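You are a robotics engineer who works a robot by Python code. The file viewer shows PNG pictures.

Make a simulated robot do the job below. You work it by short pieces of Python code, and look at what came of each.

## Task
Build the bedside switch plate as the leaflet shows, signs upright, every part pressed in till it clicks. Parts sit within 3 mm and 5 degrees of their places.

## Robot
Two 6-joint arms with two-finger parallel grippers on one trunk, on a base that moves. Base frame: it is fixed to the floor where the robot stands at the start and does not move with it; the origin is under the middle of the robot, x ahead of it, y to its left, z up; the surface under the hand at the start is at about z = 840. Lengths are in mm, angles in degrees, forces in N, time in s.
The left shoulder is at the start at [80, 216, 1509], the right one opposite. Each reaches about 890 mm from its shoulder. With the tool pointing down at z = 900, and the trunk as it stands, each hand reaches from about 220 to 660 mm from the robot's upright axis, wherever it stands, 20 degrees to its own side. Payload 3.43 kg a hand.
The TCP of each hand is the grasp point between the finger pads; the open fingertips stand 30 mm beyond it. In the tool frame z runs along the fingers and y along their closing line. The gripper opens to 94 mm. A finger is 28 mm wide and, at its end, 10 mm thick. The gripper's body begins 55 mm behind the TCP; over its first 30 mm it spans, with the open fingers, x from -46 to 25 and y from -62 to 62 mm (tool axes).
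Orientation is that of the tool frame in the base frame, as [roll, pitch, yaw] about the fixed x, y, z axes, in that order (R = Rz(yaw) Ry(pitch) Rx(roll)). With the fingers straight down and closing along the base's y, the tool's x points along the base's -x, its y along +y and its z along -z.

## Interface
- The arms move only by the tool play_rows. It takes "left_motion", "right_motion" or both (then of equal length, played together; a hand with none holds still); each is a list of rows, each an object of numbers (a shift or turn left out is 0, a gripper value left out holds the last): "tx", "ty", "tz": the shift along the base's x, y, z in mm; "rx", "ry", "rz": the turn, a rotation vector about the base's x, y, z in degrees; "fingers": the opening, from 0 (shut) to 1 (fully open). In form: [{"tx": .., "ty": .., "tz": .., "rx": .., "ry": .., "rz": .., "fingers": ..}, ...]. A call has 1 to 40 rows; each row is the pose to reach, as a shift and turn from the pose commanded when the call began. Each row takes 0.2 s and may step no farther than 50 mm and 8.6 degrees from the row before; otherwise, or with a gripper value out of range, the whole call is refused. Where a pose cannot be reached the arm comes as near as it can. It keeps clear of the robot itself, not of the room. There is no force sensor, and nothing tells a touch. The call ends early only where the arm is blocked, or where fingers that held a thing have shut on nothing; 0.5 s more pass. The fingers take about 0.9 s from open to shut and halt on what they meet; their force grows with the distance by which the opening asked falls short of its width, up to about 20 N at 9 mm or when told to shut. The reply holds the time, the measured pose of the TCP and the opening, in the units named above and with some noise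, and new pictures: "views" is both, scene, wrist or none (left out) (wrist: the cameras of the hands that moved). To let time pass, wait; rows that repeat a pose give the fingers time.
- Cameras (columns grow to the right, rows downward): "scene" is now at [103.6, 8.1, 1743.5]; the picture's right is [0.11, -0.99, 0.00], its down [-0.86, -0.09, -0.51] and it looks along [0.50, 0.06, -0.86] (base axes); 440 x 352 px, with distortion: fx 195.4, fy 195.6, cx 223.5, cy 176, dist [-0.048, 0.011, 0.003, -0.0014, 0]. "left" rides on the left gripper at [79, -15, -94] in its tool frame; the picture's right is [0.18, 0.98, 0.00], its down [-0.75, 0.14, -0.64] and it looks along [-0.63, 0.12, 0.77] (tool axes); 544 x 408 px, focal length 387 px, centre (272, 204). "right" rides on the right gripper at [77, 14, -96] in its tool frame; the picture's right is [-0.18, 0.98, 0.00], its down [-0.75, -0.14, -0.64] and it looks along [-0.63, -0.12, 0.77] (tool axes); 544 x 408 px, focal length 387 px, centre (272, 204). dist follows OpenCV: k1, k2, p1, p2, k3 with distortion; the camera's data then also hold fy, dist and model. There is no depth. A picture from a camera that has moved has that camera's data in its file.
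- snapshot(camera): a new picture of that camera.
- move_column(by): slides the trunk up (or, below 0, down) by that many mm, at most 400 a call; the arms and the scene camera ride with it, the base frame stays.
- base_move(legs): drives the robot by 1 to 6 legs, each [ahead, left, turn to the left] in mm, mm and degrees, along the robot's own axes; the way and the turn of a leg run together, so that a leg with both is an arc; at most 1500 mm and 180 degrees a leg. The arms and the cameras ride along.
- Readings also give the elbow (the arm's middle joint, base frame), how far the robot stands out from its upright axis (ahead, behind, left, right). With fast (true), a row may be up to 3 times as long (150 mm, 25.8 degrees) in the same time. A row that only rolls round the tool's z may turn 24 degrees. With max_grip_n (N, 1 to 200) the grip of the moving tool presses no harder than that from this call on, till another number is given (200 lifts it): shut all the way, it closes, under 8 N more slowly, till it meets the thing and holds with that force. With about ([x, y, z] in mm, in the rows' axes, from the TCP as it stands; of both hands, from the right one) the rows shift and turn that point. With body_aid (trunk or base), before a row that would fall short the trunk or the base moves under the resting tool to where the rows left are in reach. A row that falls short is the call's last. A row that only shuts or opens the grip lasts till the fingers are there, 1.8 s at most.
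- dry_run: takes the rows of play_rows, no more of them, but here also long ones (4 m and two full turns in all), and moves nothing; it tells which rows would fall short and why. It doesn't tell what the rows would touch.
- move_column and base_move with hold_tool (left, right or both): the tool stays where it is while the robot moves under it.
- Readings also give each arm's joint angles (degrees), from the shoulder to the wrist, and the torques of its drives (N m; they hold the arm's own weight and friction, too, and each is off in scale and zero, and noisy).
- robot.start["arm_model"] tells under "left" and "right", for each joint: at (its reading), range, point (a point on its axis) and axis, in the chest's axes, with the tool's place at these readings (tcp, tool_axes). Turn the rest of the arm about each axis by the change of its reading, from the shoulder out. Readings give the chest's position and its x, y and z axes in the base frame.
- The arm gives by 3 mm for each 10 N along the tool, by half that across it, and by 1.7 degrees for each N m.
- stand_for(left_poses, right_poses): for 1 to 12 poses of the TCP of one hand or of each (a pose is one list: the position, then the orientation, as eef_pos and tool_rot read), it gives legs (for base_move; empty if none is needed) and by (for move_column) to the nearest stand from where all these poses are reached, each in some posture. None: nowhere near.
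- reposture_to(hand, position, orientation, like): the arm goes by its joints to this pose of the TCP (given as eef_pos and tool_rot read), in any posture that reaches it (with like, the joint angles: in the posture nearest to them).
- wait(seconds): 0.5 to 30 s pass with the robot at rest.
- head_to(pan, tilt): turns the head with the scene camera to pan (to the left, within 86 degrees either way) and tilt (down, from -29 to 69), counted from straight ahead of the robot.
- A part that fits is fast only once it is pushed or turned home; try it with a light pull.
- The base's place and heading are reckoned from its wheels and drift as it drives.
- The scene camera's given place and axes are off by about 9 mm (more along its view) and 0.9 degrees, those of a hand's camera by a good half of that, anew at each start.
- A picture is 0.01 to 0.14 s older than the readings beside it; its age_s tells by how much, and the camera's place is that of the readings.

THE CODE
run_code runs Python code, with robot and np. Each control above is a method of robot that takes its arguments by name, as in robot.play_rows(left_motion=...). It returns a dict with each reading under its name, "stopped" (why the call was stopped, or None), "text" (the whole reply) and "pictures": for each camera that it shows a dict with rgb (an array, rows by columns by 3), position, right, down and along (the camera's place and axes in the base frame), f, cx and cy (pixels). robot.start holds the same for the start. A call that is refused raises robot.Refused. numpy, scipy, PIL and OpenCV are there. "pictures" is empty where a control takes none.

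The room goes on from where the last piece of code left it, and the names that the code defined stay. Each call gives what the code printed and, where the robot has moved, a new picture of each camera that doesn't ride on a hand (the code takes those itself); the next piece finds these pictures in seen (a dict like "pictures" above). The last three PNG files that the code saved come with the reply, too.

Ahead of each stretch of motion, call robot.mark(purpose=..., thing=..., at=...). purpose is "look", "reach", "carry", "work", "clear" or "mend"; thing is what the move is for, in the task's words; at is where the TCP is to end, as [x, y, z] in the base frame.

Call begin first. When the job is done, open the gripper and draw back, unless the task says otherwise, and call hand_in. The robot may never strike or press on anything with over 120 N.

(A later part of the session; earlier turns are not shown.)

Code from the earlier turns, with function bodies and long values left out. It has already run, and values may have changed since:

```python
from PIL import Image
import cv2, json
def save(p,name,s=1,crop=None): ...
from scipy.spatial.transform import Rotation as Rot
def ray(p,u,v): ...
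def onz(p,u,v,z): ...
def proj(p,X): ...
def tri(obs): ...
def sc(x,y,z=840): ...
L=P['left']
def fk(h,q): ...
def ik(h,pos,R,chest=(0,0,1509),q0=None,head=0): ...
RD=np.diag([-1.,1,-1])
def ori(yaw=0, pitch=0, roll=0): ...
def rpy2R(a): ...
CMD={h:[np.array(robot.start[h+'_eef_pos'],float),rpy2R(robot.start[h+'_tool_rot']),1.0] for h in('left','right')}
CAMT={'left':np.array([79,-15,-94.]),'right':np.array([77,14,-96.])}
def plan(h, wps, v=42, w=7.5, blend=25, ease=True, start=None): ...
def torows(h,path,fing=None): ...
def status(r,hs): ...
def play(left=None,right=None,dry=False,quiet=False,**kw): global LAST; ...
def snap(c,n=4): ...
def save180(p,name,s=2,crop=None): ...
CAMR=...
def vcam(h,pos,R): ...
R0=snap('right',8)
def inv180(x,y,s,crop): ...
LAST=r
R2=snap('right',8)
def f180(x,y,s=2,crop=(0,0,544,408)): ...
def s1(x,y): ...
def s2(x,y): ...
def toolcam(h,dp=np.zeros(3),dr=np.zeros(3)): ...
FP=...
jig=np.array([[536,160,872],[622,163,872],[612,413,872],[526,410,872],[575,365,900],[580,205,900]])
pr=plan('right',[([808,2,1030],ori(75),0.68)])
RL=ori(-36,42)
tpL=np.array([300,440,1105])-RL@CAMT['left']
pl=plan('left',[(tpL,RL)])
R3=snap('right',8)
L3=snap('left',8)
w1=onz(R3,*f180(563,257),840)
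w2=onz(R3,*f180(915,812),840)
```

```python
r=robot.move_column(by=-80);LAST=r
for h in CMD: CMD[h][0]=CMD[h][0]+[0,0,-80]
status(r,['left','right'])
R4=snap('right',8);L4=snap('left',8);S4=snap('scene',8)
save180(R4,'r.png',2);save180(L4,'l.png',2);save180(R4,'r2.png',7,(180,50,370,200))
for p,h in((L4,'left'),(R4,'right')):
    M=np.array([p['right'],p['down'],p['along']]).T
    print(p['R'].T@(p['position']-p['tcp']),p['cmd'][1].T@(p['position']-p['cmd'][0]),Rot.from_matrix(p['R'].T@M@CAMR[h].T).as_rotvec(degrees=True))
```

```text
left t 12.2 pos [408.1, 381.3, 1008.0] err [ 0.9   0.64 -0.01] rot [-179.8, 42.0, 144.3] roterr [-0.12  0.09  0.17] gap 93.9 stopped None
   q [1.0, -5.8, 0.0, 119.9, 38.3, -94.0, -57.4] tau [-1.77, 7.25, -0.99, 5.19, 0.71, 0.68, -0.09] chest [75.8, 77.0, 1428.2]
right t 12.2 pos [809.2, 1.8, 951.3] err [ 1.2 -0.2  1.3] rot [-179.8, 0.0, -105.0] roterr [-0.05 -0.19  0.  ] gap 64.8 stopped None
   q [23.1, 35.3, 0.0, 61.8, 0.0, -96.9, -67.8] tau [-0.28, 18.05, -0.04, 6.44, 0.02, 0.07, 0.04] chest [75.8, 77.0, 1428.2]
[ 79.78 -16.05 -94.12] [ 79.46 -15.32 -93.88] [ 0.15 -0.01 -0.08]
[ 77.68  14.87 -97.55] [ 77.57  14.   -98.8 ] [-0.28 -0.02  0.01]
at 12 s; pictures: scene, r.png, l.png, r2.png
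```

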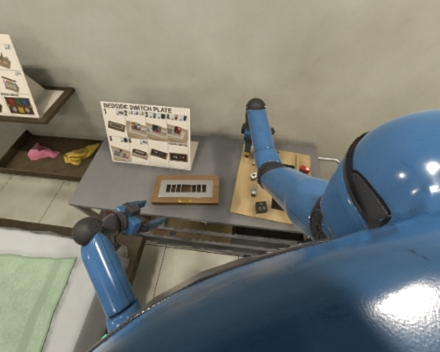

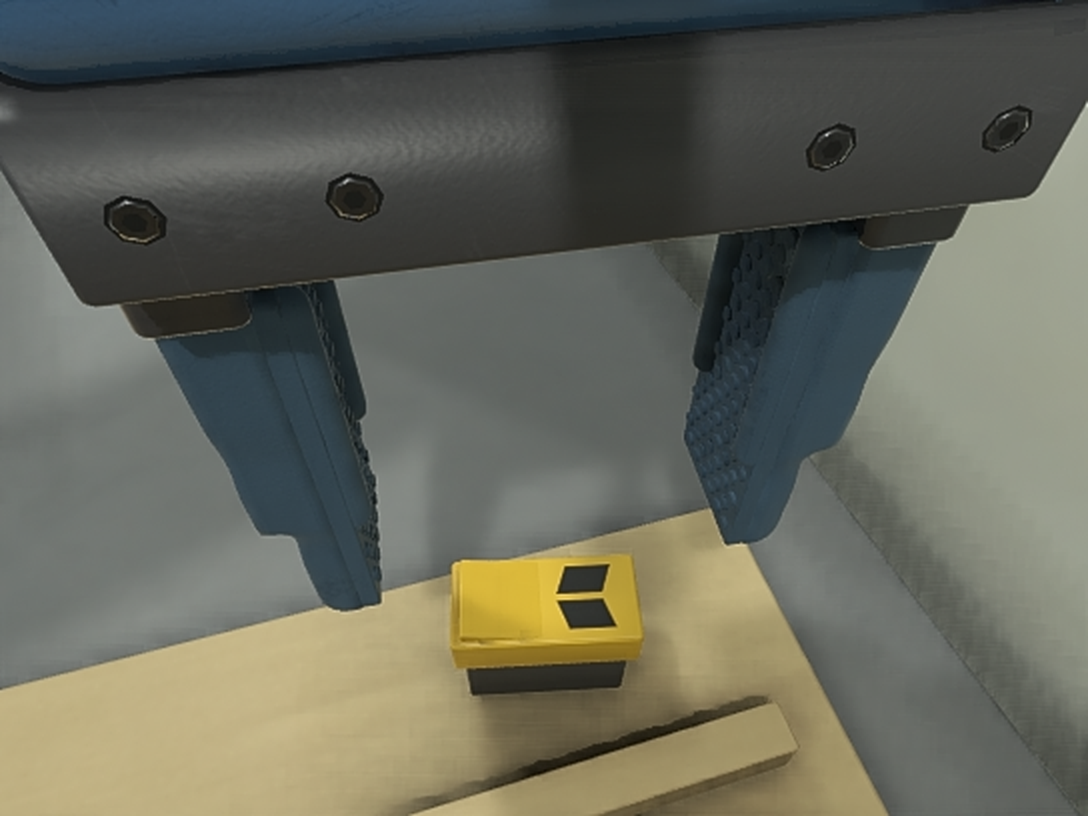

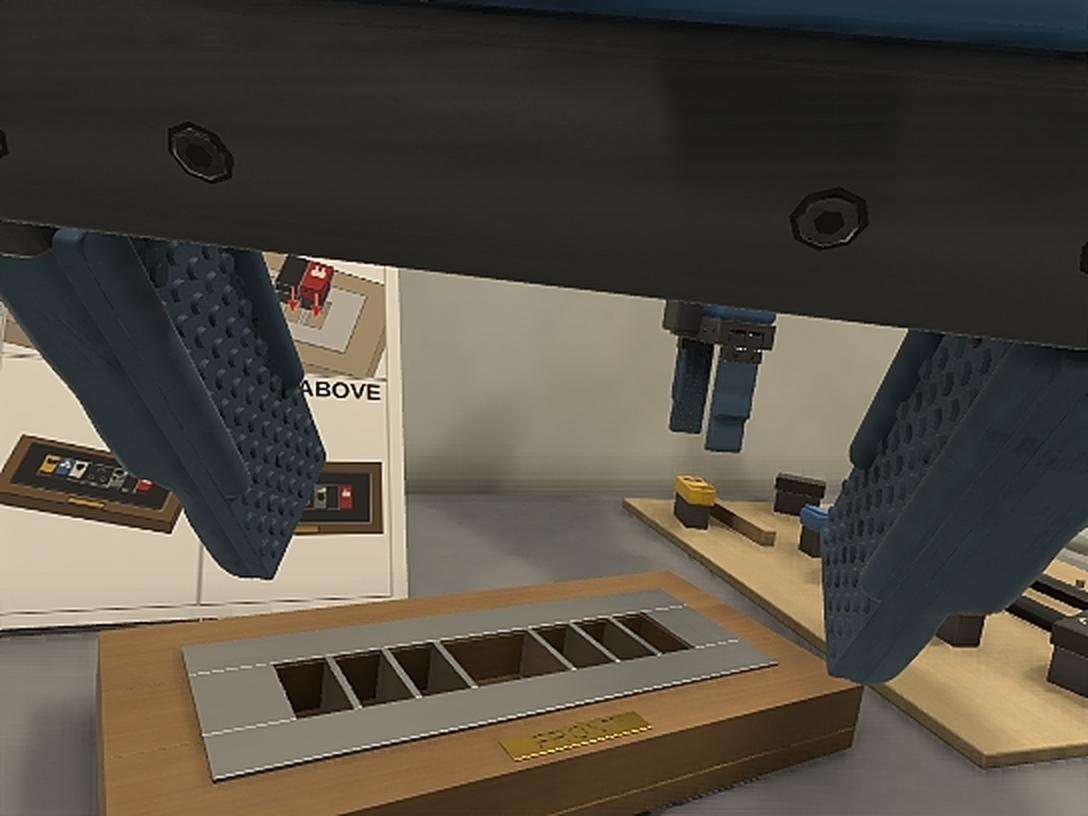

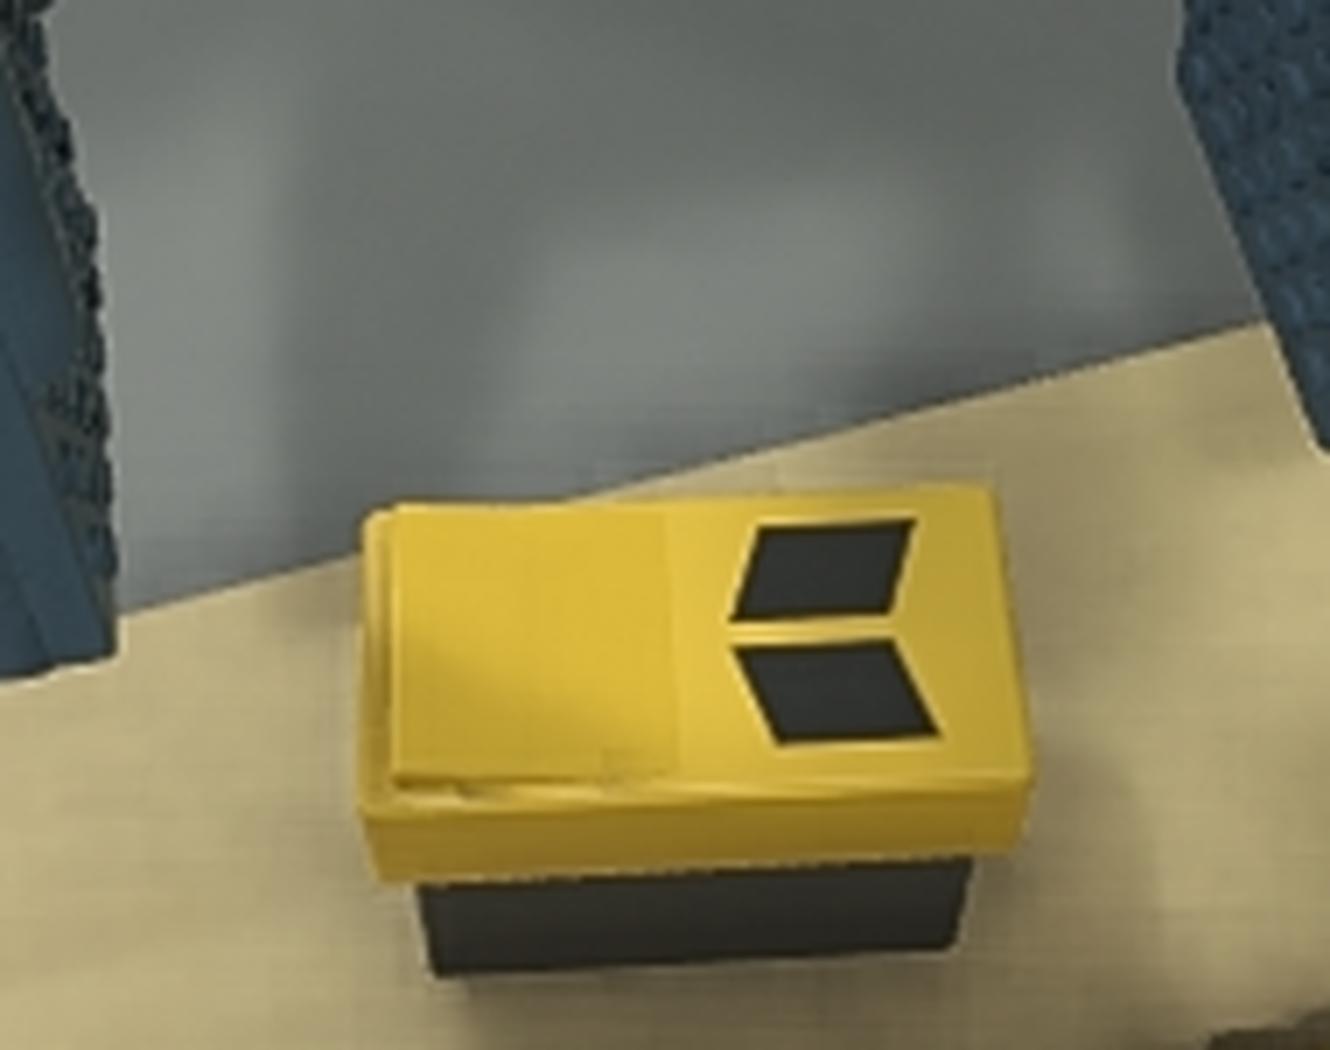

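```python
from scipy.ndimage import map_coordinates, gaussian_filter
from scipy.sparse import lil_matrix
CAMT0={'left':np.array([79.3,-15.3,-94.]),'right':np.array([77.2,14,-96.6])}
def rv(a): return Rot.from_rotvec(np.asarray(a,float),degrees=True).as_matrix()
def Rz(a):
    c,s=np.cos(np.radians(a)),np.sin(np.radians(a));return np.array([[c,-s,0],[s,c,0],[0,0,1]])
PIC={};V={};PRI={};OBS={}
def var(n,v,s): V[n]=np.array(v,float);PRI[n]=(np.array(v,float),np.array(s,float)*np.ones(len(v)))
def addpic(n,p,h,pre=False):
    M=np.array([p['right'],p['down'],p['along']]).T
    Rc=Rot.from_matrix(M@CAMR[h].T)
    R=Rot.concatenate([Rc,Rot.from_matrix(p['R'])]).mean().as_matrix()
    t=(p['position']-R@CAMT0[h]+p['tcp'])/2
    PIC[n]=dict(p=p,h=h,t=t,R=R,pre=pre);var('e'+n,np.zeros(6),[.5]*3+[.1]*3)
def tool(n,V=V):
    q=PIC[n];e=V['e'+n];t=q['t']+e[:3];R=rv(e[3:])@q['R']
    if q['pre']:
        o=V['pre'];t=Rz(o[2])@t+[o[0],o[1],0];R=Rz(o[2])@R
    return t,R
def cam(n,V=V):
    h=PIC[n]['h'];t,R=tool(n,V);m=V['m'+h];M=R@rv(m[3:6])@CAMR[h]
    return dict(position=t+R@(CAMT0[h]+m[:3]),right=M[:,0],down=M[:,1],along=M[:,2],f=387.1*(1+m[6]),cx=271.5,cy=203.5)
for h in CAMR:
    CAMR[h]=Rot.from_matrix(CAMR[h]).as_matrix()
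    var('m'+h,np.zeros(7),[4]*3+[.5]*3+[.002])
var('pre',[0,0,0],[3,3,.4])
L['tcp']=np.array([601.3,213.2,1106.1]);L['R']=RD;L['gap']=93.9
addpic('L0',L,'left',True);addpic('R0',R0,'right',True)
for n in('L3','L4'): addpic(n,globals()[n],'left')
for n in('R2','R3','R4'): addpic(n,globals()[n],'right')
var('jig',[580,290,872,2],[30,30,30,10])
var('jd',[43,125,68,150,1,22.5,9.5,19],[5,10,10,10,.5,1,2,3]) # plate hx,hy, wood hx,hy, plate thickness, pitch, slot half width, half length
var('md',[22.4,11.1,10,19,9,20],[1,1,3,3,2,5]) # cap hx,hy,height, body hx,hy,height
var('board',[846],[6]); var('fin',[14,0,30],[.7,.4,.5])
def J(V,x,y,z=0): j=V['jig'];return j[:3]+Rz(j[3])@np.array([x,y,z])
def plate(sx,sy): return lambda V:J(V,sx*V['jd'][0],sy*V['jd'][1])
def wood(sx,sy): return lambda V:J(V,sx*V['jd'][2],sy*V['jd'][3],-V['jd'][4])
def slot(i,sx,sy): return lambda V:J(V,sx*V['jd'][7],(4.5-i)*V['jd'][5]+sy*V['jd'][6])
def mloc(V,lev,sx,sy,wide=0):
    d=V['md'];e=wide*V['jd'][5]/2
    return np.array([[sx*d[0],sy*(d[1]+e),0],[sx*d[0],sy*(d[1]+e),-d[2]],[sx*d[3],sy*(d[4]+e),-d[2]],[sx*d[3],sy*(d[4]+e),-d[2]-d[5]]][lev])
def onboard(m,lev,sx,sy,wide=0):
    def f(V):
        q=V[m];return np.array([q[0],q[1],V['board'][0]+V['md'][2]+V['md'][5]])+Rz(q[2])@mloc(V,lev,sx,sy,wide)
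    return f
def fing(n,sx,sy):
    def f(V):
        t,R=tool(n,V);q=V['fin'];return t+R@np.array([sx*q[0],sy*(PIC[n]['p']['gap']/2+q[1]),q[2]])
    return f
def pt(key,n,f,uv,s=.7): OBS.setdefault(key,[]).append(('p',n,f,np.array(uv),s))
class Rec(dict):
    def __getitem__(s,k): s.used.add(k);return dict.__getitem__(s,k)
def ores(o,V,c):
    if o[0]=='p': return (proj(c,o[2](V))[0]-o[3])/o[4]
    a,b=proj(c,np.array([o[2][0](V),o[2][1](V)]));d=(b-a)/np.linalg.norm(b-a)
    return (o[3]-a)@np.array([-d[1],d[0]])/o[4]
def solve(free=None,keys=None,verbose=True,it=6):
    obs=[o for k in (keys or OBS) for o in OBS[k]]
    deps=[]
    for o in obs:
        W=Rec(V);W.used=set();ores(o,W,cam(o[1],W));deps.append(W.used)
    free=[k for k in (free or V) if any(k in d for d in deps)]
    off=np.cumsum([0]+[len(V[k]) for k in free])
    for _ in range(it):
        cs={n:cam(n) for n in set(o[1] for o in obs)}
        rs=[ores(o,V,cs[o[1]]) for o in obs];ro=np.cumsum([0]+[len(x) for x in rs]);r0=np.concatenate(rs)
        Jm=np.zeros((len(r0),off[-1]))
        for ki,k in enumerate(free):
            ii=[i for i,d in enumerate(deps) if k in d]
            for j in range(len(V[k])):
                W=dict(V);W[k]=V[k].copy();W[k][j]+=1e-4
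                c2={n:cam(n,W) for n in set(obs[i][1] for i in ii)}
                for i in ii: Jm[ro[i]:ro[i+1],off[ki]+j]=(ores(obs[i],W,c2[obs[i][1]])-rs[i])/1e-4
        w=1/np.maximum(1,np.abs(r0)/1.5)
        ps=np.concatenate([PRI[k][1] for k in free]);pr_=np.concatenate([V[k]-PRI[k][0] for k in free])
        Hh=Jm.T@(Jm*w[:,None])+np.diag(1/ps**2);g=Jm.T@(w*r0)+pr_/ps**2
        dx=-np.linalg.solve(Hh,g)
        for ki,k in enumerate(free): V[k]=V[k]+dx[off[ki]:off[ki+1]]
        if np.abs(dx).max()<.01: break
    sd=np.sqrt(np.diag(np.linalg.inv(Hh)))
    if verbose:
        print('rms',np.sqrt(np.mean(r0**2)).round(2),'n',len(r0))
        for ki,k in enumerate(free):
            if verbose==2 or k[0]!='e': print(k,V[k],'+-',sd[off[ki]:off[ki+1]])
def resid(k):
    print(k,[ (ores(o,V,cam(o[1]))*o[4]).round(1).tolist() for o in OBS[k]])
for f,xy in [(plate(1,1),(181,647)),(plate(-1,1),(213,778)),(plate(-1,-1),(778,662)),(plate(1,-1),(660,589)),(wood(1,1),(98,631)),(wood(1,-1),(670,571)),(slot(1,1,1),(275,665)),(slot(1,-1,1),(296,718)),(slot(8,1,-1),(646,613)),(slot(8,-1,-1),(694,646))]: pt('jL4','L4',f,f180(*xy))
for f,xy in [(plate(1,-1),(1236,312)),(plate(-1,-1),(1002,813)),(wood(1,-1),(1455,246)),(wood(-1,-1),(1135,1084)),(slot(8,1,-1),(997,379)),(slot(8,-1,-1),(875,598)),(slot(8,1,1),(872,348)),(slot(7,1,-1),(853,343)),(slot(7,1,1),(737,315))]: pt('jR2','R2',f,f180(*xy,5,(240,20,544,270)))
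for f,xy in [(wood(1,-1),(650,692)),(plate(1,-1),(640,719)),(slot(8,1,-1),(622,754)),(slot(8,-1,-1),(669,800))]: pt('jL3','L3',f,f180(*xy))
for f,xy in [(wood(1,-1),(341,115)),(wood(1,1),(1008,211)),(plate(1,-1),(410,63)),(plate(1,1),(984,148)),(slot(8,1,-1),(491,11)),(slot(1,1,1),(944,80))]: pt('jL0','L0',f,(xy[0]/2-.5,xy[1]/2-.5))
var('yellow',[812,6,-22],[20,20,20]);var('grey',[590,-20,166],[20,20,20]);var('white',[668,-27,110],[20,20,20])
c=(180,50,370,200)
for a,xy in [((0,-1,1),(362,512)),((0,1,1),(995,484)),((0,1,-1),(1038,780)),((0,-1,-1),(357,812)),((1,-1,-1),(378,886)),((1,1,-1),(1018,854)),((3,-1,-1),(434,978)),((3,1,-1),(955,948))]: pt('yR4','R4',onboard('yellow',*a),f180(*xy,7,c))
c=(225,10,315,80)
for a,xy in [((0,-1,1),(105,155)),((0,1,1),(915,108)),((0,1,-1),(965,530)),((0,-1,-1),(105,577)),((1,-1,-1),(125,650)),((1,1,-1),(945,605)),((3,-1,-1),(192,728)),((3,1,-1),(875,688))]: pt('yR3','R3',onboard('yellow',*a),f180(*xy,12,c))
c=(0,0,190,320)
for a,xy in [((0,-1,-1),(972,1252)),((0,1,-1),(868,1612)),((0,1,1),(1120,1745)),((1,1,-1),(811,1660)),((1,1,1),(1052,1790)),((3,1,-1),(742,1707)),((3,1,1),(930,1820))]: pt('gR2','R2',onboard('grey',*a),f180(*xy,6,c))
for a,xy in [((0,1,-1),(838,800)),((0,1,1),(927,958)),((1,1,-1),(798,865)),((1,1,1),(885,1016)),((3,1,-1),(748,968)),((3,1,1),(818,1094)),((3,-1,1),(1110,1068))]: pt('wR2','R2',onboard('white',*a),f180(*xy,6,c))
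for uv,a in zip(FP,[(-1,-1),(1,-1),(-1,1),(1,1)]): pt('fR2','R2',fing('R2',*a),uv,1)
c=(180,50,370,200)
pt('fR4','R4',fing('R4',-1,-1),f180(1175,75,7,c),1);pt('fR4','R4',fing('R4',1,-1),f180(1320,455,7,c),1);pt('fR4','R4',fing('R4',1,1),f180(117,657,7,c),1)
var('bc',[880,22],[30,30]);bc=lambda V:np.r_[V['bc'],V['board']]
pt('bc','R3',bc,f180(690,616));pt('bc','L3',bc,f180(611,579));pt('bc','L4',bc,f180(623,499))
solve(it=20,verbose=2)
for k in OBS: resid(k)
save180(L4,'l.png',10,(130,120,240,260))
```

```text
rms 0.54 n 138
mleft [-9.18  3.69  1.55 -0.06  0.11  0.39  0.  ] +- [1.94 2.08 2.24 0.17 0.18 0.2  0.  ]
mright [ 3.31  1.89 -4.08  0.23  0.18 -0.14 -0.  ] +- [0.87 0.72 1.23 0.22 0.25 0.2  0.  ]
pre [1.31 0.5  0.3 ] +- [1.98 1.87 0.17]
eL0 [ 0.04  0.01  0.04  0.01 -0.01  0.02] +- [0.5  0.5  0.47 0.1  0.1  0.1 ]
eL3 [ 0.08  0.07 -0.01  0.02  0.    0.01] +- [0.47 0.47 0.47 0.09 0.09 0.09]
eL4 [ 0.05 -0.11  0.03  0.01  0.01 -0.05] +- [0.47 0.47 0.45 0.09 0.09 0.09]
eR2 [-0.25 -0.07  0.14 -0.03  0.01  0.01] +- [0.48 0.49 0.47 0.1  0.1  0.1 ]
eR3 [-0.04 -0.2   0.02 -0.01  0.01  0.  ] +- [0.41 0.42 0.48 0.09 0.09 0.1 ]
eR4 [ 0.13  0.3  -0.23  0.03 -0.    0.  ] +- [0.41 0.42 0.47 0.1  0.1  0.1 ]
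jig [583.04 289.99 874.26   2.34] +- [1.35 1.23 1.71 0.21]
jd [ 43.3  121.42  68.79 149.21   1.48  23.32   9.91  19.56] +- [0.36 0.83 0.53 0.98 0.34 0.2  0.27 0.24]
md [22.16 10.91 12.37 19.55  9.51 21.55] +- [0.2  0.12 0.39 0.22 0.19 0.47]
board [847.35] +- [1.88]
fin [13.56  0.08 30.14] +- [0.2  0.32 0.49]
yellow [809.51   2.74 -22.2 ] +- [0.63 0.87 0.31]
grey [587.67 -21.96 166.28] +- [1.29 1.27 0.54]
white [668.26 -28.79 116.18] +- [1.84 1.45 0.73]
bc [881.74  22.2 ] +- [1.16 1.11]
jL4 [[-0.3, -0.2], [-0.0, 0.3], [-0.3, 0.1], [-0.2, -0.1], [-0.5, -0.2], [0.3, 0.1], [1.1, 0.2], [-0.1, 0.1], [0.9, 0.1], [-0.7, -0.6]]
jR2 [[-0.5, -0.2], [-0.2, -0.1], [-0.6, 0.4], [0.2, 0.3], [0.6, -0.6], [0.2, 0.2], [-0.3, -0.4], [0.1, -0.3], [0.4, 0.2]]
jL3 [[0.2, 0.0], [0.3, -0.3], [0.1, 0.1], [-0.1, 0.2]]
jL0 [[0.1, 0.4], [1.3, -0.3], [-0.0, 0.0], [-0.6, 0.2], [-0.0, -0.6], [-0.5, 0.4]]
yR4 [[-0.7, -0.3], [0.2, -0.1], [0.3, 0.1], [-0.6, -0.3], [0.3, -0.0], [0.1, 0.2], [-0.1, 0.4], [0.5, 0.1]]
yR3 [[-0.1, -0.1], [-0.4, -0.3], [-0.2, 0.0], [-0.1, -0.2], [0.4, 0.1], [-0.3, 0.3], [0.3, -0.1], [0.3, -0.1]]
gR2 [[-0.0, 0.8], [-0.1, -0.1], [-0.3, -1.1], [0.1, 0.7], [0.2, -0.0], [0.3, -0.3], [-0.2, 0.3]]
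wR2 [[-0.3, -0.4], [-0.8, 0.3], [0.5, 0.2], [0.6, 0.2], [0.1, 0.0], [0.3, -0.3], [-0.4, 0.1]]
fR2 [[-0.1, 0.4], [-0.5, -1.0], [0.4, -0.7], [0.5, 0.4]]
fR4 [[0.4, 0.6], [0.3, -0.2], [-0.8, 0.6]]
bc [[-0.1, 0.2], [-0.3, -0.2], [-0.2, -0.1]]
at 12 s; pictures: l.png
```

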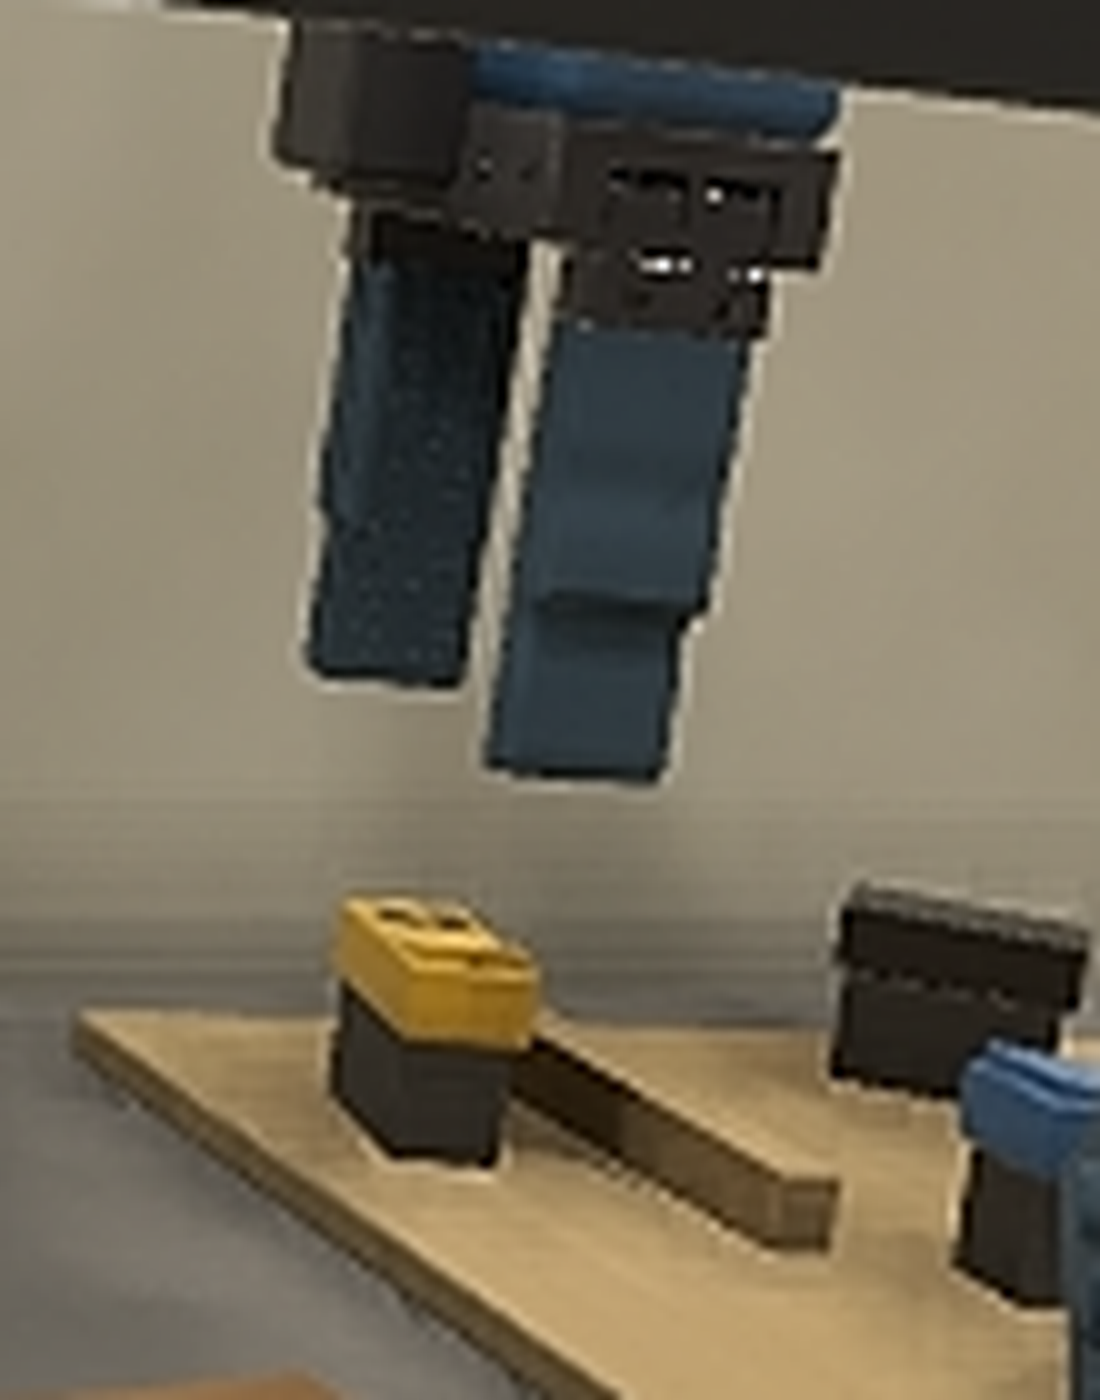

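```python
c=(130,120,240,260)
for a,xy in [((-1,-1),(303,680)),((1,-1),(462,692)),((-1,1),(482,772))]: pt('fL4','L4',fing('R4',*a),f180(*xy,10,c),.5)
for a,xy in [((0,1,1),(340,898)),((1,1,1),(333,965)),((0,-1,1),(418,968)),((0,-1,-1),(540,975)),((1,-1,1),(408,1040)),((1,-1,-1),(530,1048)),((3,1,1),(328,1095)),((3,-1,1),(390,1160)),((3,-1,-1),(497,1168))]: pt('yL4','L4',onboard('yellow',*a),f180(*xy,10,c),.5)
solve(it=20)
resid('fL4');resid('yL4')
print(tool('R4')[0],CMD['right'][0],onboard('yellow',0,0,0)(V))
```

```text
rms 0.61 n 162
mleft [-9.    3.55  0.48 -0.07  0.02  0.47  0.  ] +- [1.85 1.95 2.12 0.16 0.16 0.17 0.  ]
mright [ 4.19  1.83 -5.41  0.17  0.17 -0.18 -0.  ] +- [0.77 0.72 1.09 0.21 0.23 0.19 0.  ]
pre [0.62 0.27 0.34] +- [1.66 1.85 0.17]
jig [582.54 290.07 875.46   2.31] +- [1.17 1.07 1.22 0.2 ]
jd [ 43.35 121.48  68.86 149.31   1.45  23.31   9.96  19.58] +- [0.35 0.79 0.48 0.93 0.33 0.19 0.26 0.23]
md [22.02 10.83 12.3  19.39  9.38 21.75] +- [0.15 0.1  0.33 0.19 0.17 0.39]
board [849.95] +- [0.89]
fin [13.7   0.49 30.21] +- [0.19 0.28 0.49]
yellow [808.73   1.42 -22.11] +- [0.5  0.55 0.29]
grey [586.17 -21.33 166.32] +- [0.8  1.13 0.53]
white [666.25 -28.09 116.23] +- [1.14 1.31 0.73]
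bc [880.76  21.25] +- [0.91 0.81]
fL4 [[-1.6, -0.2], [0.1, -0.1], [0.6, 0.7]]
yL4 [[-0.3, -0.3], [0.0, -0.3], [0.3, 0.1], [-0.1, -0.3], [0.4, 0.2], [0.1, -0.2], [0.1, 0.4], [0.1, 0.1], [0.0, -0.1]]
[808.66   2.09 951.43] [808.   2. 950.] [808.73   1.42 884.  ]
at 12 s; pictures: none, as the robot has not moved
```

```python
CMD['right'][0]=CMD['right'][0]+[.4,.3,1.1]
q=V['yellow'];Rg=ori(q[2]+90);g=np.array([q[0],q[1],884-8.3+30.2])
robot.mark(purpose='reach',thing='yellow switch',at=g.tolist())
path=plan('right',[(g+[0,0,18],Rg),(g,Rg)],v=18,blend=5)
path+=[(g,Rg,0.0)]
r=play(right=path)
R5=snap('right',8);L5=snap('left',8)
save180(R5,'r.png',6,(170,60,380,250));save180(L5,'l.png',10,(130,120,240,220))
```

```text
right t 14.8 pos [808.0, 1.1, 904.2] err [-0.73 -0.32 -1.7 ] rot [-180.0, -0.1, -112.1] roterr [-0.09  0.04  0.01] gap 44.2 stopped None
   q [23.2, 36.1, 0.0, 52.1, 0.0, -88.3, -60.6] tau [-0.27, 18.34, 0.18, 6.17, 0.04, 0.01, 0.04] chest [75.7, 76.9, 1428.2]
at 15 s; pictures: scene, r.png, l.png
```

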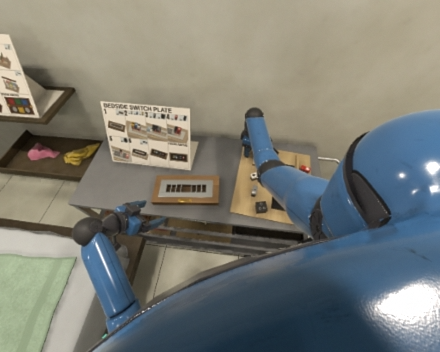

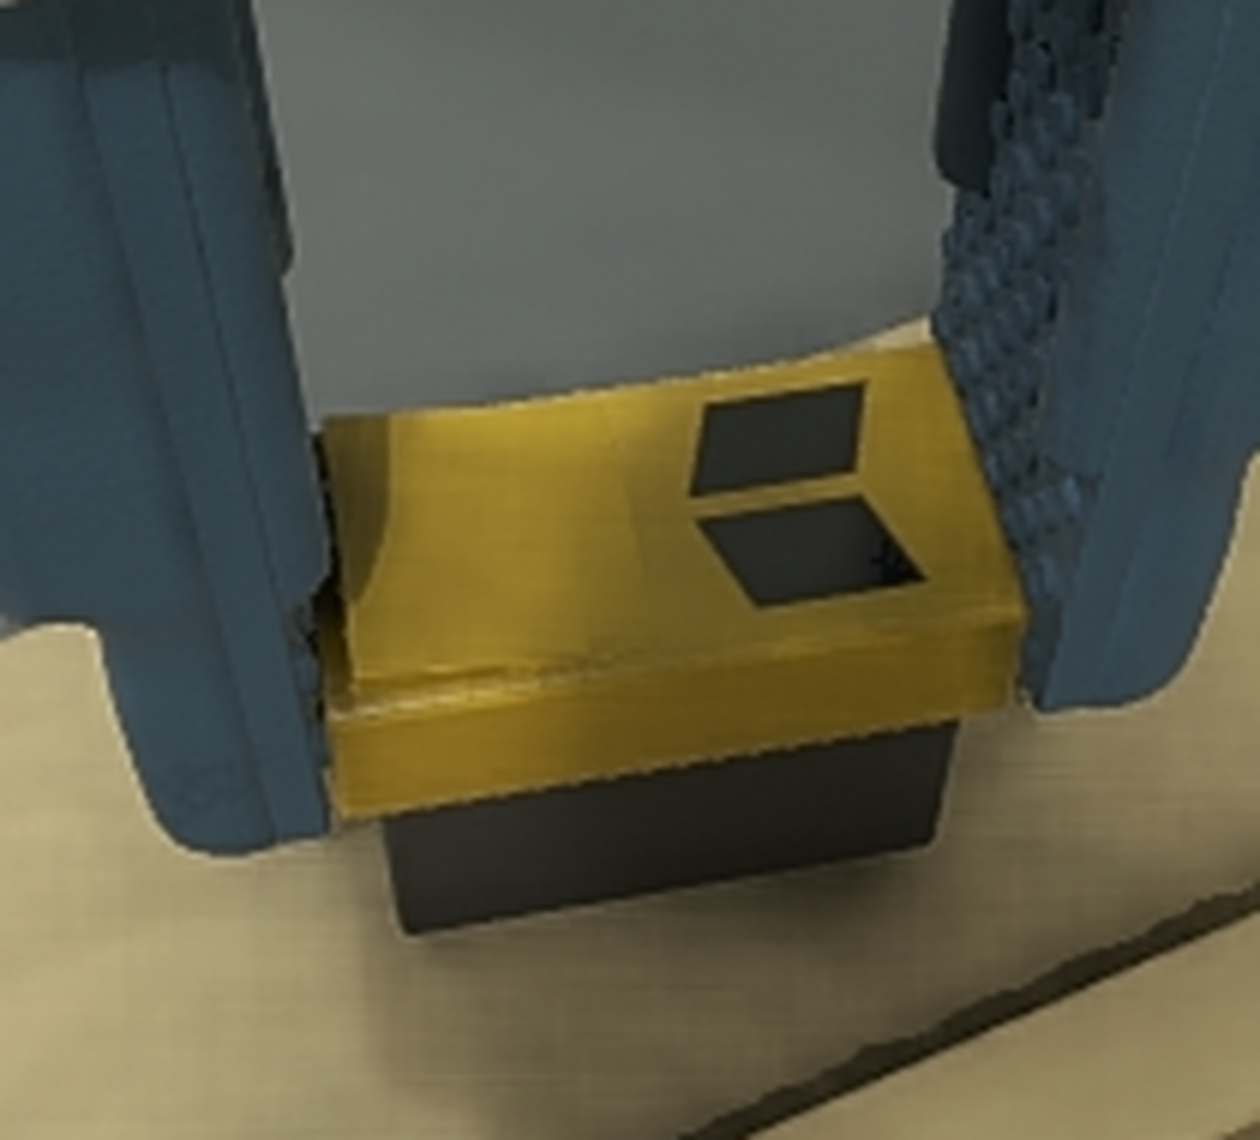

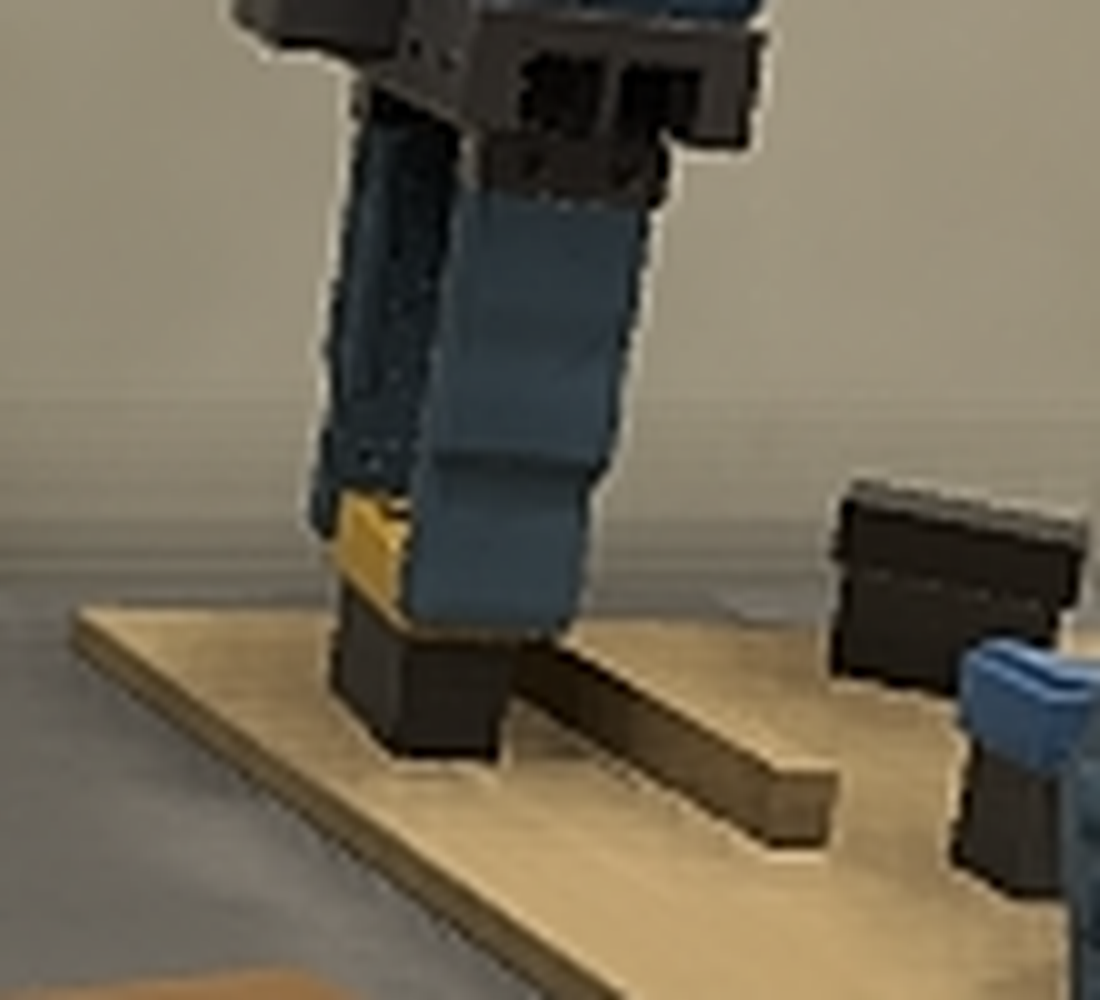

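```python
addpic('R5',R5,'right')
s=slot(1,0,0)(V);Ri=ori(V['jig'][3]+90);hv=np.array([s[0],s[1],941.])
robot.mark(purpose='carry',thing='yellow switch',at=hv.tolist())
c0=CMD['right'][0]
path=plan('right',[(c0+[0,0,55],),([625,200,962],ori(82)),(hv+[0,0,20],Ri),(hv,Ri)],v=42,blend=30)
r=play(right=path)
R6=snap('right',8);L6=snap('left',8)
save180(R6,'r.png',2.5);save180(L6,'l.png',4,(250,0,500,200))
```

```text
right t 18.2 pos [580.0, 372.8, 940.4] err [ 0.74  1.2  -0.6 ] rot [180.0, -0.1, -87.5] roterr [-0.1  -0.    0.19] gap 43.8 stopped None
   q [-23.2, 33.3, 0.0, 63.3, -0.1, -96.7, -38.9] tau [-0.75, 16.98, 0.14, 6.85, 0.08, 0.05, 0.09] chest [75.9, 76.7, 1428.2]
at 18 s; pictures: scene, r.png, l.png
```

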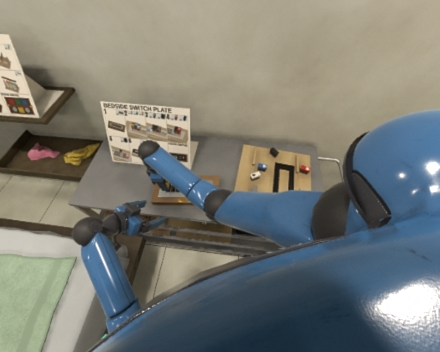

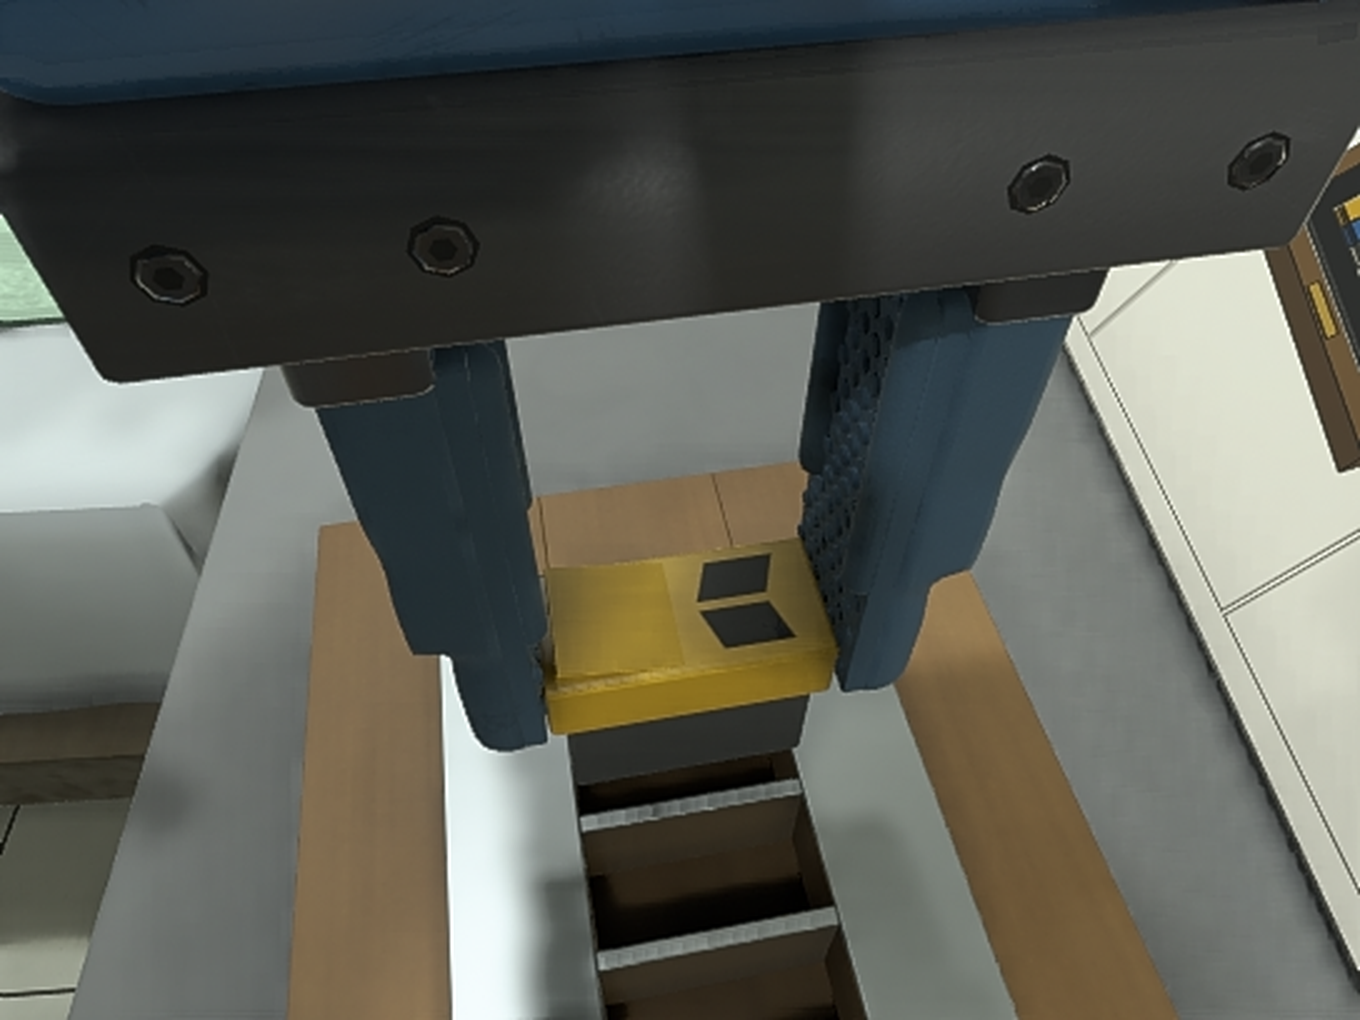

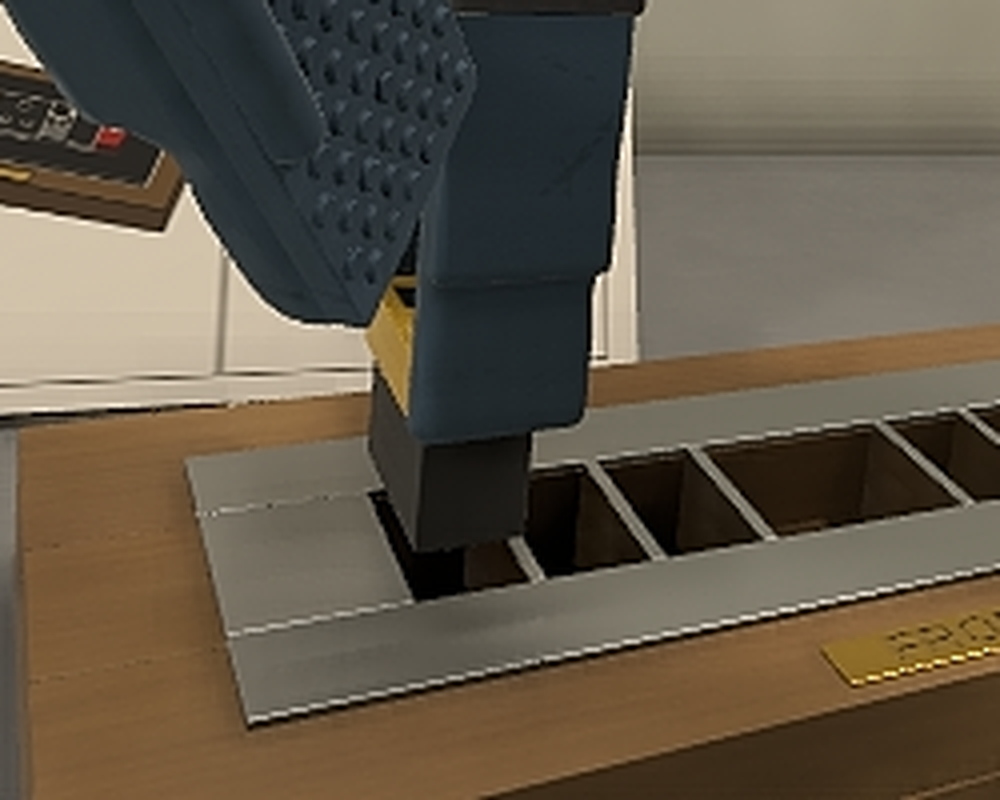

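```python
def held(k,n,lev,sx,sy,wide=0,flip=False):
    # module in the right hand at picture n; V[k]=pos(3) in tool frame + small rotation
    B=np.array([[0,-1,0],[-1,0,0],[0,0,-1.]])
    if flip: B=B@np.diag([-1,-1,1.])
    def f(V):
        t,R=tool(n,V);q=V[k];return t+R@(q[:3]+rv(q[3:])@B@mloc(V,lev,sx,sy,wide))
    return f
def box3(o,a,b,c): return (o,np.linalg.inv(np.array([a-o,b-o,c-o]).T))
def modboxes(F): return [box3(F(0,-1,-1)(V),F(0,1,-1)(V),F(0,-1,1)(V),F(1,-1,-1)(V)),box3(F(2,-1,-1)(V),F(2,1,-1)(V),F(2,-1,1)(V),F(3,-1,-1)(V))]
def handboxes(n):
    t,R=tool(n);g=PIC[n]['p']['gap']/2;B=[]
    def bx(lo,hi):
        lo=np.array(lo,float);d=np.array(hi)-lo;o=t+R@lo
        return box3(o,o+R[:,0]*d[0],o+R[:,1]*d[1],o+R[:,2]*d[2])
    m=1 if PIC[n]['h']=='right' else 3
    for s in(1,-1):
        B+=[bx([-14-m,s*(g+1.2-m),-60],[14+m,s*(g+11+m),30+m]),bx([-14-m,s*(g+1.2-m),-60],[14+m,s*(g+17+m),12+m]),bx([-14-m,s*(g+1.2-m),-60],[14+m,s*(g+24+m),-15+m])]
    B.append(bx([-48,-64,-100],[28,64,-53]))
    return B
def visible(o,X,boxes,eps=.4):
    vis=np.ones(len(X),bool);D=X-o;Ln=np.linalg.norm(D,axis=1)
    for b0,Bi in boxes:
        oo=Bi@(o-b0);dd=D@Bi.T+1e-12
        t1=(0-oo)/dd;t2=(1-oo)/dd
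        tn=np.minimum(t1,t2).max(1);tf=np.minimum(np.maximum(t1,t2).min(1),1)
        vis&=~((tf-np.maximum(tn,0))*Ln>eps)
    return vis
def edges(key,n,segs,boxes,w=3,rgb=None,thr=5,sig=.5):
    img=(PIC[n]['p']['rgb'] if rgb is None else rgb).astype(float);c=cam(n);OBS[key]=[]
    for sg in segs:
        A,B=sg[0](V),sg[1](V);a,b=proj(c,np.array([A,B]));Lp=np.linalg.norm(b-a)
        if Lp<5: continue
        m=int(min(Lp/2.5,300))+1;s=np.linspace(2.2/Lp,1-2.2/Lp,m);X=A+s[:,None]*(B-A);uv=proj(c,X)
        ok=visible(c['position'],X,boxes)
        dl=(B-A)*2.5/Lp
        ok&=visible(c['position'],X+dl*(s<1-2.6/Lp)[:,None],boxes)&visible(c['position'],X-dl*(s>2.6/Lp)[:,None],boxes)
        ok&=(uv[:,0]>5)&(uv[:,0]<538)&(uv[:,1]>5)&(uv[:,1]<400)
        d=(b-a)/Lp;nn=np.array([-d[1],d[0]]);out=[];ts=np.arange(-w-1,w+1.01,.25)
        pol=0
        if len(sg)>2: pol=np.sign((proj(c,sg[2](V))[0]-a)@nn)  # third point lies on the darker side
        for p in uv[ok]:
            g=p+ts[:,None,None]*nn+np.array([-1.2,0,1.2])[None,:,None]*d
            pr_=np.stack([map_coordinates(img[...,k],[g[...,1],g[...,0]],order=1).mean(1) for k in range(3)],1)
            df=pr_[6:]-pr_[:-6];tt=ts[3:-3]
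            gm=np.linalg.norm(df,axis=1)/1.73 if not pol else np.maximum(-pol*df.mean(1),0)
            pk=[i for i in range(1,len(gm)-1) if gm[i]>=gm[i-1] and gm[i]>gm[i+1] and gm[i]>thr]
            if not pk: continue
            i=max(pk,key=lambda i:gm[i]**.7*np.exp(-.5*(tt[i]/(.7*w))**2))
            lo,hi=max(i-5,0),min(i+6,len(gm));ww=np.maximum(gm[lo:hi]-.6*gm[i],0)
            out.append(p+nn*(ww@tt[lo:hi])/ww.sum())
        if len(out)>=2: OBS[key].append(('l',n,sg,np.array(out),sig*max(1,np.sqrt(len(out)/8))))
def jigsegs(slots=(1,2,3,4,6,7,8)):
    S=[]
    for F in(plate,wood): S+=[(F(1,1),F(1,-1)),(F(1,-1),F(-1,-1)),(F(-1,-1),F(-1,1)),(F(-1,1),F(1,1))]
    for i,o in enumerate([(1,0),(0,-1),(-1,0),(0,1)]): S[i]=S[i]+(wood(*o),)
    for i in slots:
        j=5 if i==4 else i;cc=slot(i,0,0)
        S+=[(slot(i,1,1),slot(j,1,-1),cc),(slot(j,1,-1),slot(j,-1,-1),cc),(slot(j,-1,-1),slot(i,-1,1),cc),(slot(i,-1,1),slot(i,1,1),cc)]
    return S
def modsegs(F,n,levs=(0,1,3),top_inner=False):
    cs=[(1,1),(1,-1),(-1,-1),(-1,1)];S=[];o=cam(n)['position']
    for lev in levs:
        for i in range(4):
            a,b=F(lev,*cs[i]),F(lev,*cs[(i+1)%4]);mid=(a(V)+b(V))/2;nv=mid-F(lev,0,0)(V);nv/=np.linalg.norm(nv)
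            fac=nv@(o-mid)/np.linalg.norm(o-mid)
            if (lev==0 and (fac<0.03 or top_inner)) or (lev>0 and fac>0.08): S.append((a,b))
    for l0 in ((0,2) if 3 in levs else (0,)):
        for c_ in cs: S.append((F(l0,*c_),F(l0+1,*c_)))
    return S
def overlay(n,keys,name,s,crop,rgb=None):
    img=Image.fromarray(PIC[n]['p']['rgb'] if rgb is None else rgb).crop(crop).rotate(180);img=np.array(img.resize((int(img.width*s),int(img.height*s)),Image.BICUBIC));c=cam(n)
    T=lambda p:(int(round((crop[2]-.5-p[0])*s)),int(round((crop[3]-.5-p[1])*s)))
    for k in keys:
        for o in OBS[k]:
            if o[0]=='l':
                a,b=proj(c,np.array([o[2][0](V),o[2][1](V)]));cv2.line(img,T(a),T(b),(0,255,0),1,cv2.LINE_AA)
                for p in o[3]: cv2.circle(img,T(p),2,(255,0,0),-1)
    Image.fromarray(img).save(name)
addpic('R6',R6,'right')
var('hy',[0,0,21,0,0,0],[3,.5,3,1.5,1.5,.7])
F6=lambda *a:held('hy','R6',*a);FY=lambda *a:onboard('yellow',*a)
print(np.abs(L6['rgb'][0:100,100:300].astype(float)-L4['rgb'][0:100,100:300]).mean(),cv2.phaseCorrelate(L6['rgb'][0:120,100:300].mean(2),L4['rgb'][0:120,100:300].mean(2)))
for w in (4,2.5,2):
    bx=handboxes('R6')+modboxes(F6)
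    edges('ejR6','R6',jigsegs(),bx,w);edges('ehR6','R6',modsegs(F6,'R6'),bx,w)
    edges('ehL6','L4',modsegs(F6,'L4'),bx+handboxes('L4'),w,rgb=L6['rgb'])
    for n in('L4','R2','L3','L0'): edges('ej'+n,n,jigsegs(),handboxes(n),2)
    for n in('R3','R4'): edges('ey'+n,n,modsegs(FY,n),handboxes(n)+modboxes(FY),2)
    solve(verbose=2 if w==2 else 0)
overlay('R6',['ejR6','ehR6'],'r.png',4,(110,0,440,250));overlay('L4',['ejL4','ehL6'],'l.png',7,(290,0,470,150),rgb=L6['rgb'])
def inj(X): j=V['jig'];return Rz(j[3]).T@(X-j[:3])
def report(F,i):
    s=inj(slot(i,0,0)(V));b=inj(F(3,0,0)(V));t=inj(F(0,0,0)(V));ax=inj(F(3,1,0)(V))-b
    print('bottom off',b-s,'top off',t-s,'yaw',np.degrees(np.arctan2(ax[1],ax[0])).round(2))
report(F6,1)
```

```text
13.838533333333332 ((-0.22271983454170652, -0.6291312113508596), 0.9176803955532449)
rms 0.34 n 3408
mleft [-10.37   4.36   0.54   0.05   0.13   0.42   0.  ] +- [0.88 0.8  1.05 0.08 0.09 0.1  0.  ]
mright [ 4.78  2.17 -6.48  0.07  0.14  0.13 -0.  ] +- [0.45 0.34 0.74 0.1  0.1  0.11 0.  ]
pre [0.71 0.53 0.33] +- [1.09 1.4  0.12]
eL0 [ 0.02  0.01 -0.14 -0.03 -0.03  0.02] +- [0.49 0.49 0.39 0.08 0.1  0.09]
eL3 [ 0.24  0.11 -0.04  0.02  0.01  0.01] +- [0.44 0.41 0.44 0.07 0.08 0.08]
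eL4 [-0.19 -0.08  0.24  0.04  0.   -0.02] +- [0.42 0.4  0.39 0.07 0.08 0.07]
eR2 [-0.14 -0.01  0.28 -0.06 -0.04  0.  ] +- [0.38 0.45 0.39 0.09 0.09 0.08]
eR3 [ 0.02 -0.22  0.15 -0.03  0.01  0.01] +- [0.38 0.38 0.42 0.09 0.09 0.09]
eR4 [ 0.15  0.5  -0.55  0.03  0.    0.04] +- [0.37 0.37 0.36 0.09 0.09 0.09]
jig [582.93 290.14 875.79   2.27] +- [0.41 0.41 0.73 0.09]
jd [ 43.69 121.29  69.67 149.34   1.87  23.21  10.15  20.38] +- [0.12 0.31 0.18 0.37 0.08 0.06 0.03 0.06]
md [21.96 10.99 12.33 19.75  9.72 21.44] +- [0.06 0.06 0.21 0.06 0.06 0.22]
board [850.] +- [0.73]
fin [13.78  0.77 30.16] +- [0.17 0.2  0.48]
yellow [808.61   1.56 -22.47] +- [0.42 0.47 0.19]
grey [585.5  -22.3  165.91] +- [0.59 0.81 0.48]
white [665.98 -29.37 116.01] +- [0.77 0.87 0.69]
bc [880.89  20.94] +- [0.75 0.72]
eR6 [-0.09 -0.32  0.03 -0.01  0.08 -0.11] +- [0.43 0.44 0.36 0.09 0.09 0.08]
hy [ 0.02 -0.08 21.76 -1.16  0.16  0.45] +- [0.32 0.16 0.65 0.19 0.27 0.17]
bottom off [-0.2   1.32  9.18] top off [ 0.52  1.46 42.94] yaw -0.38
at 18 s; pictures: r.png, l.png
```

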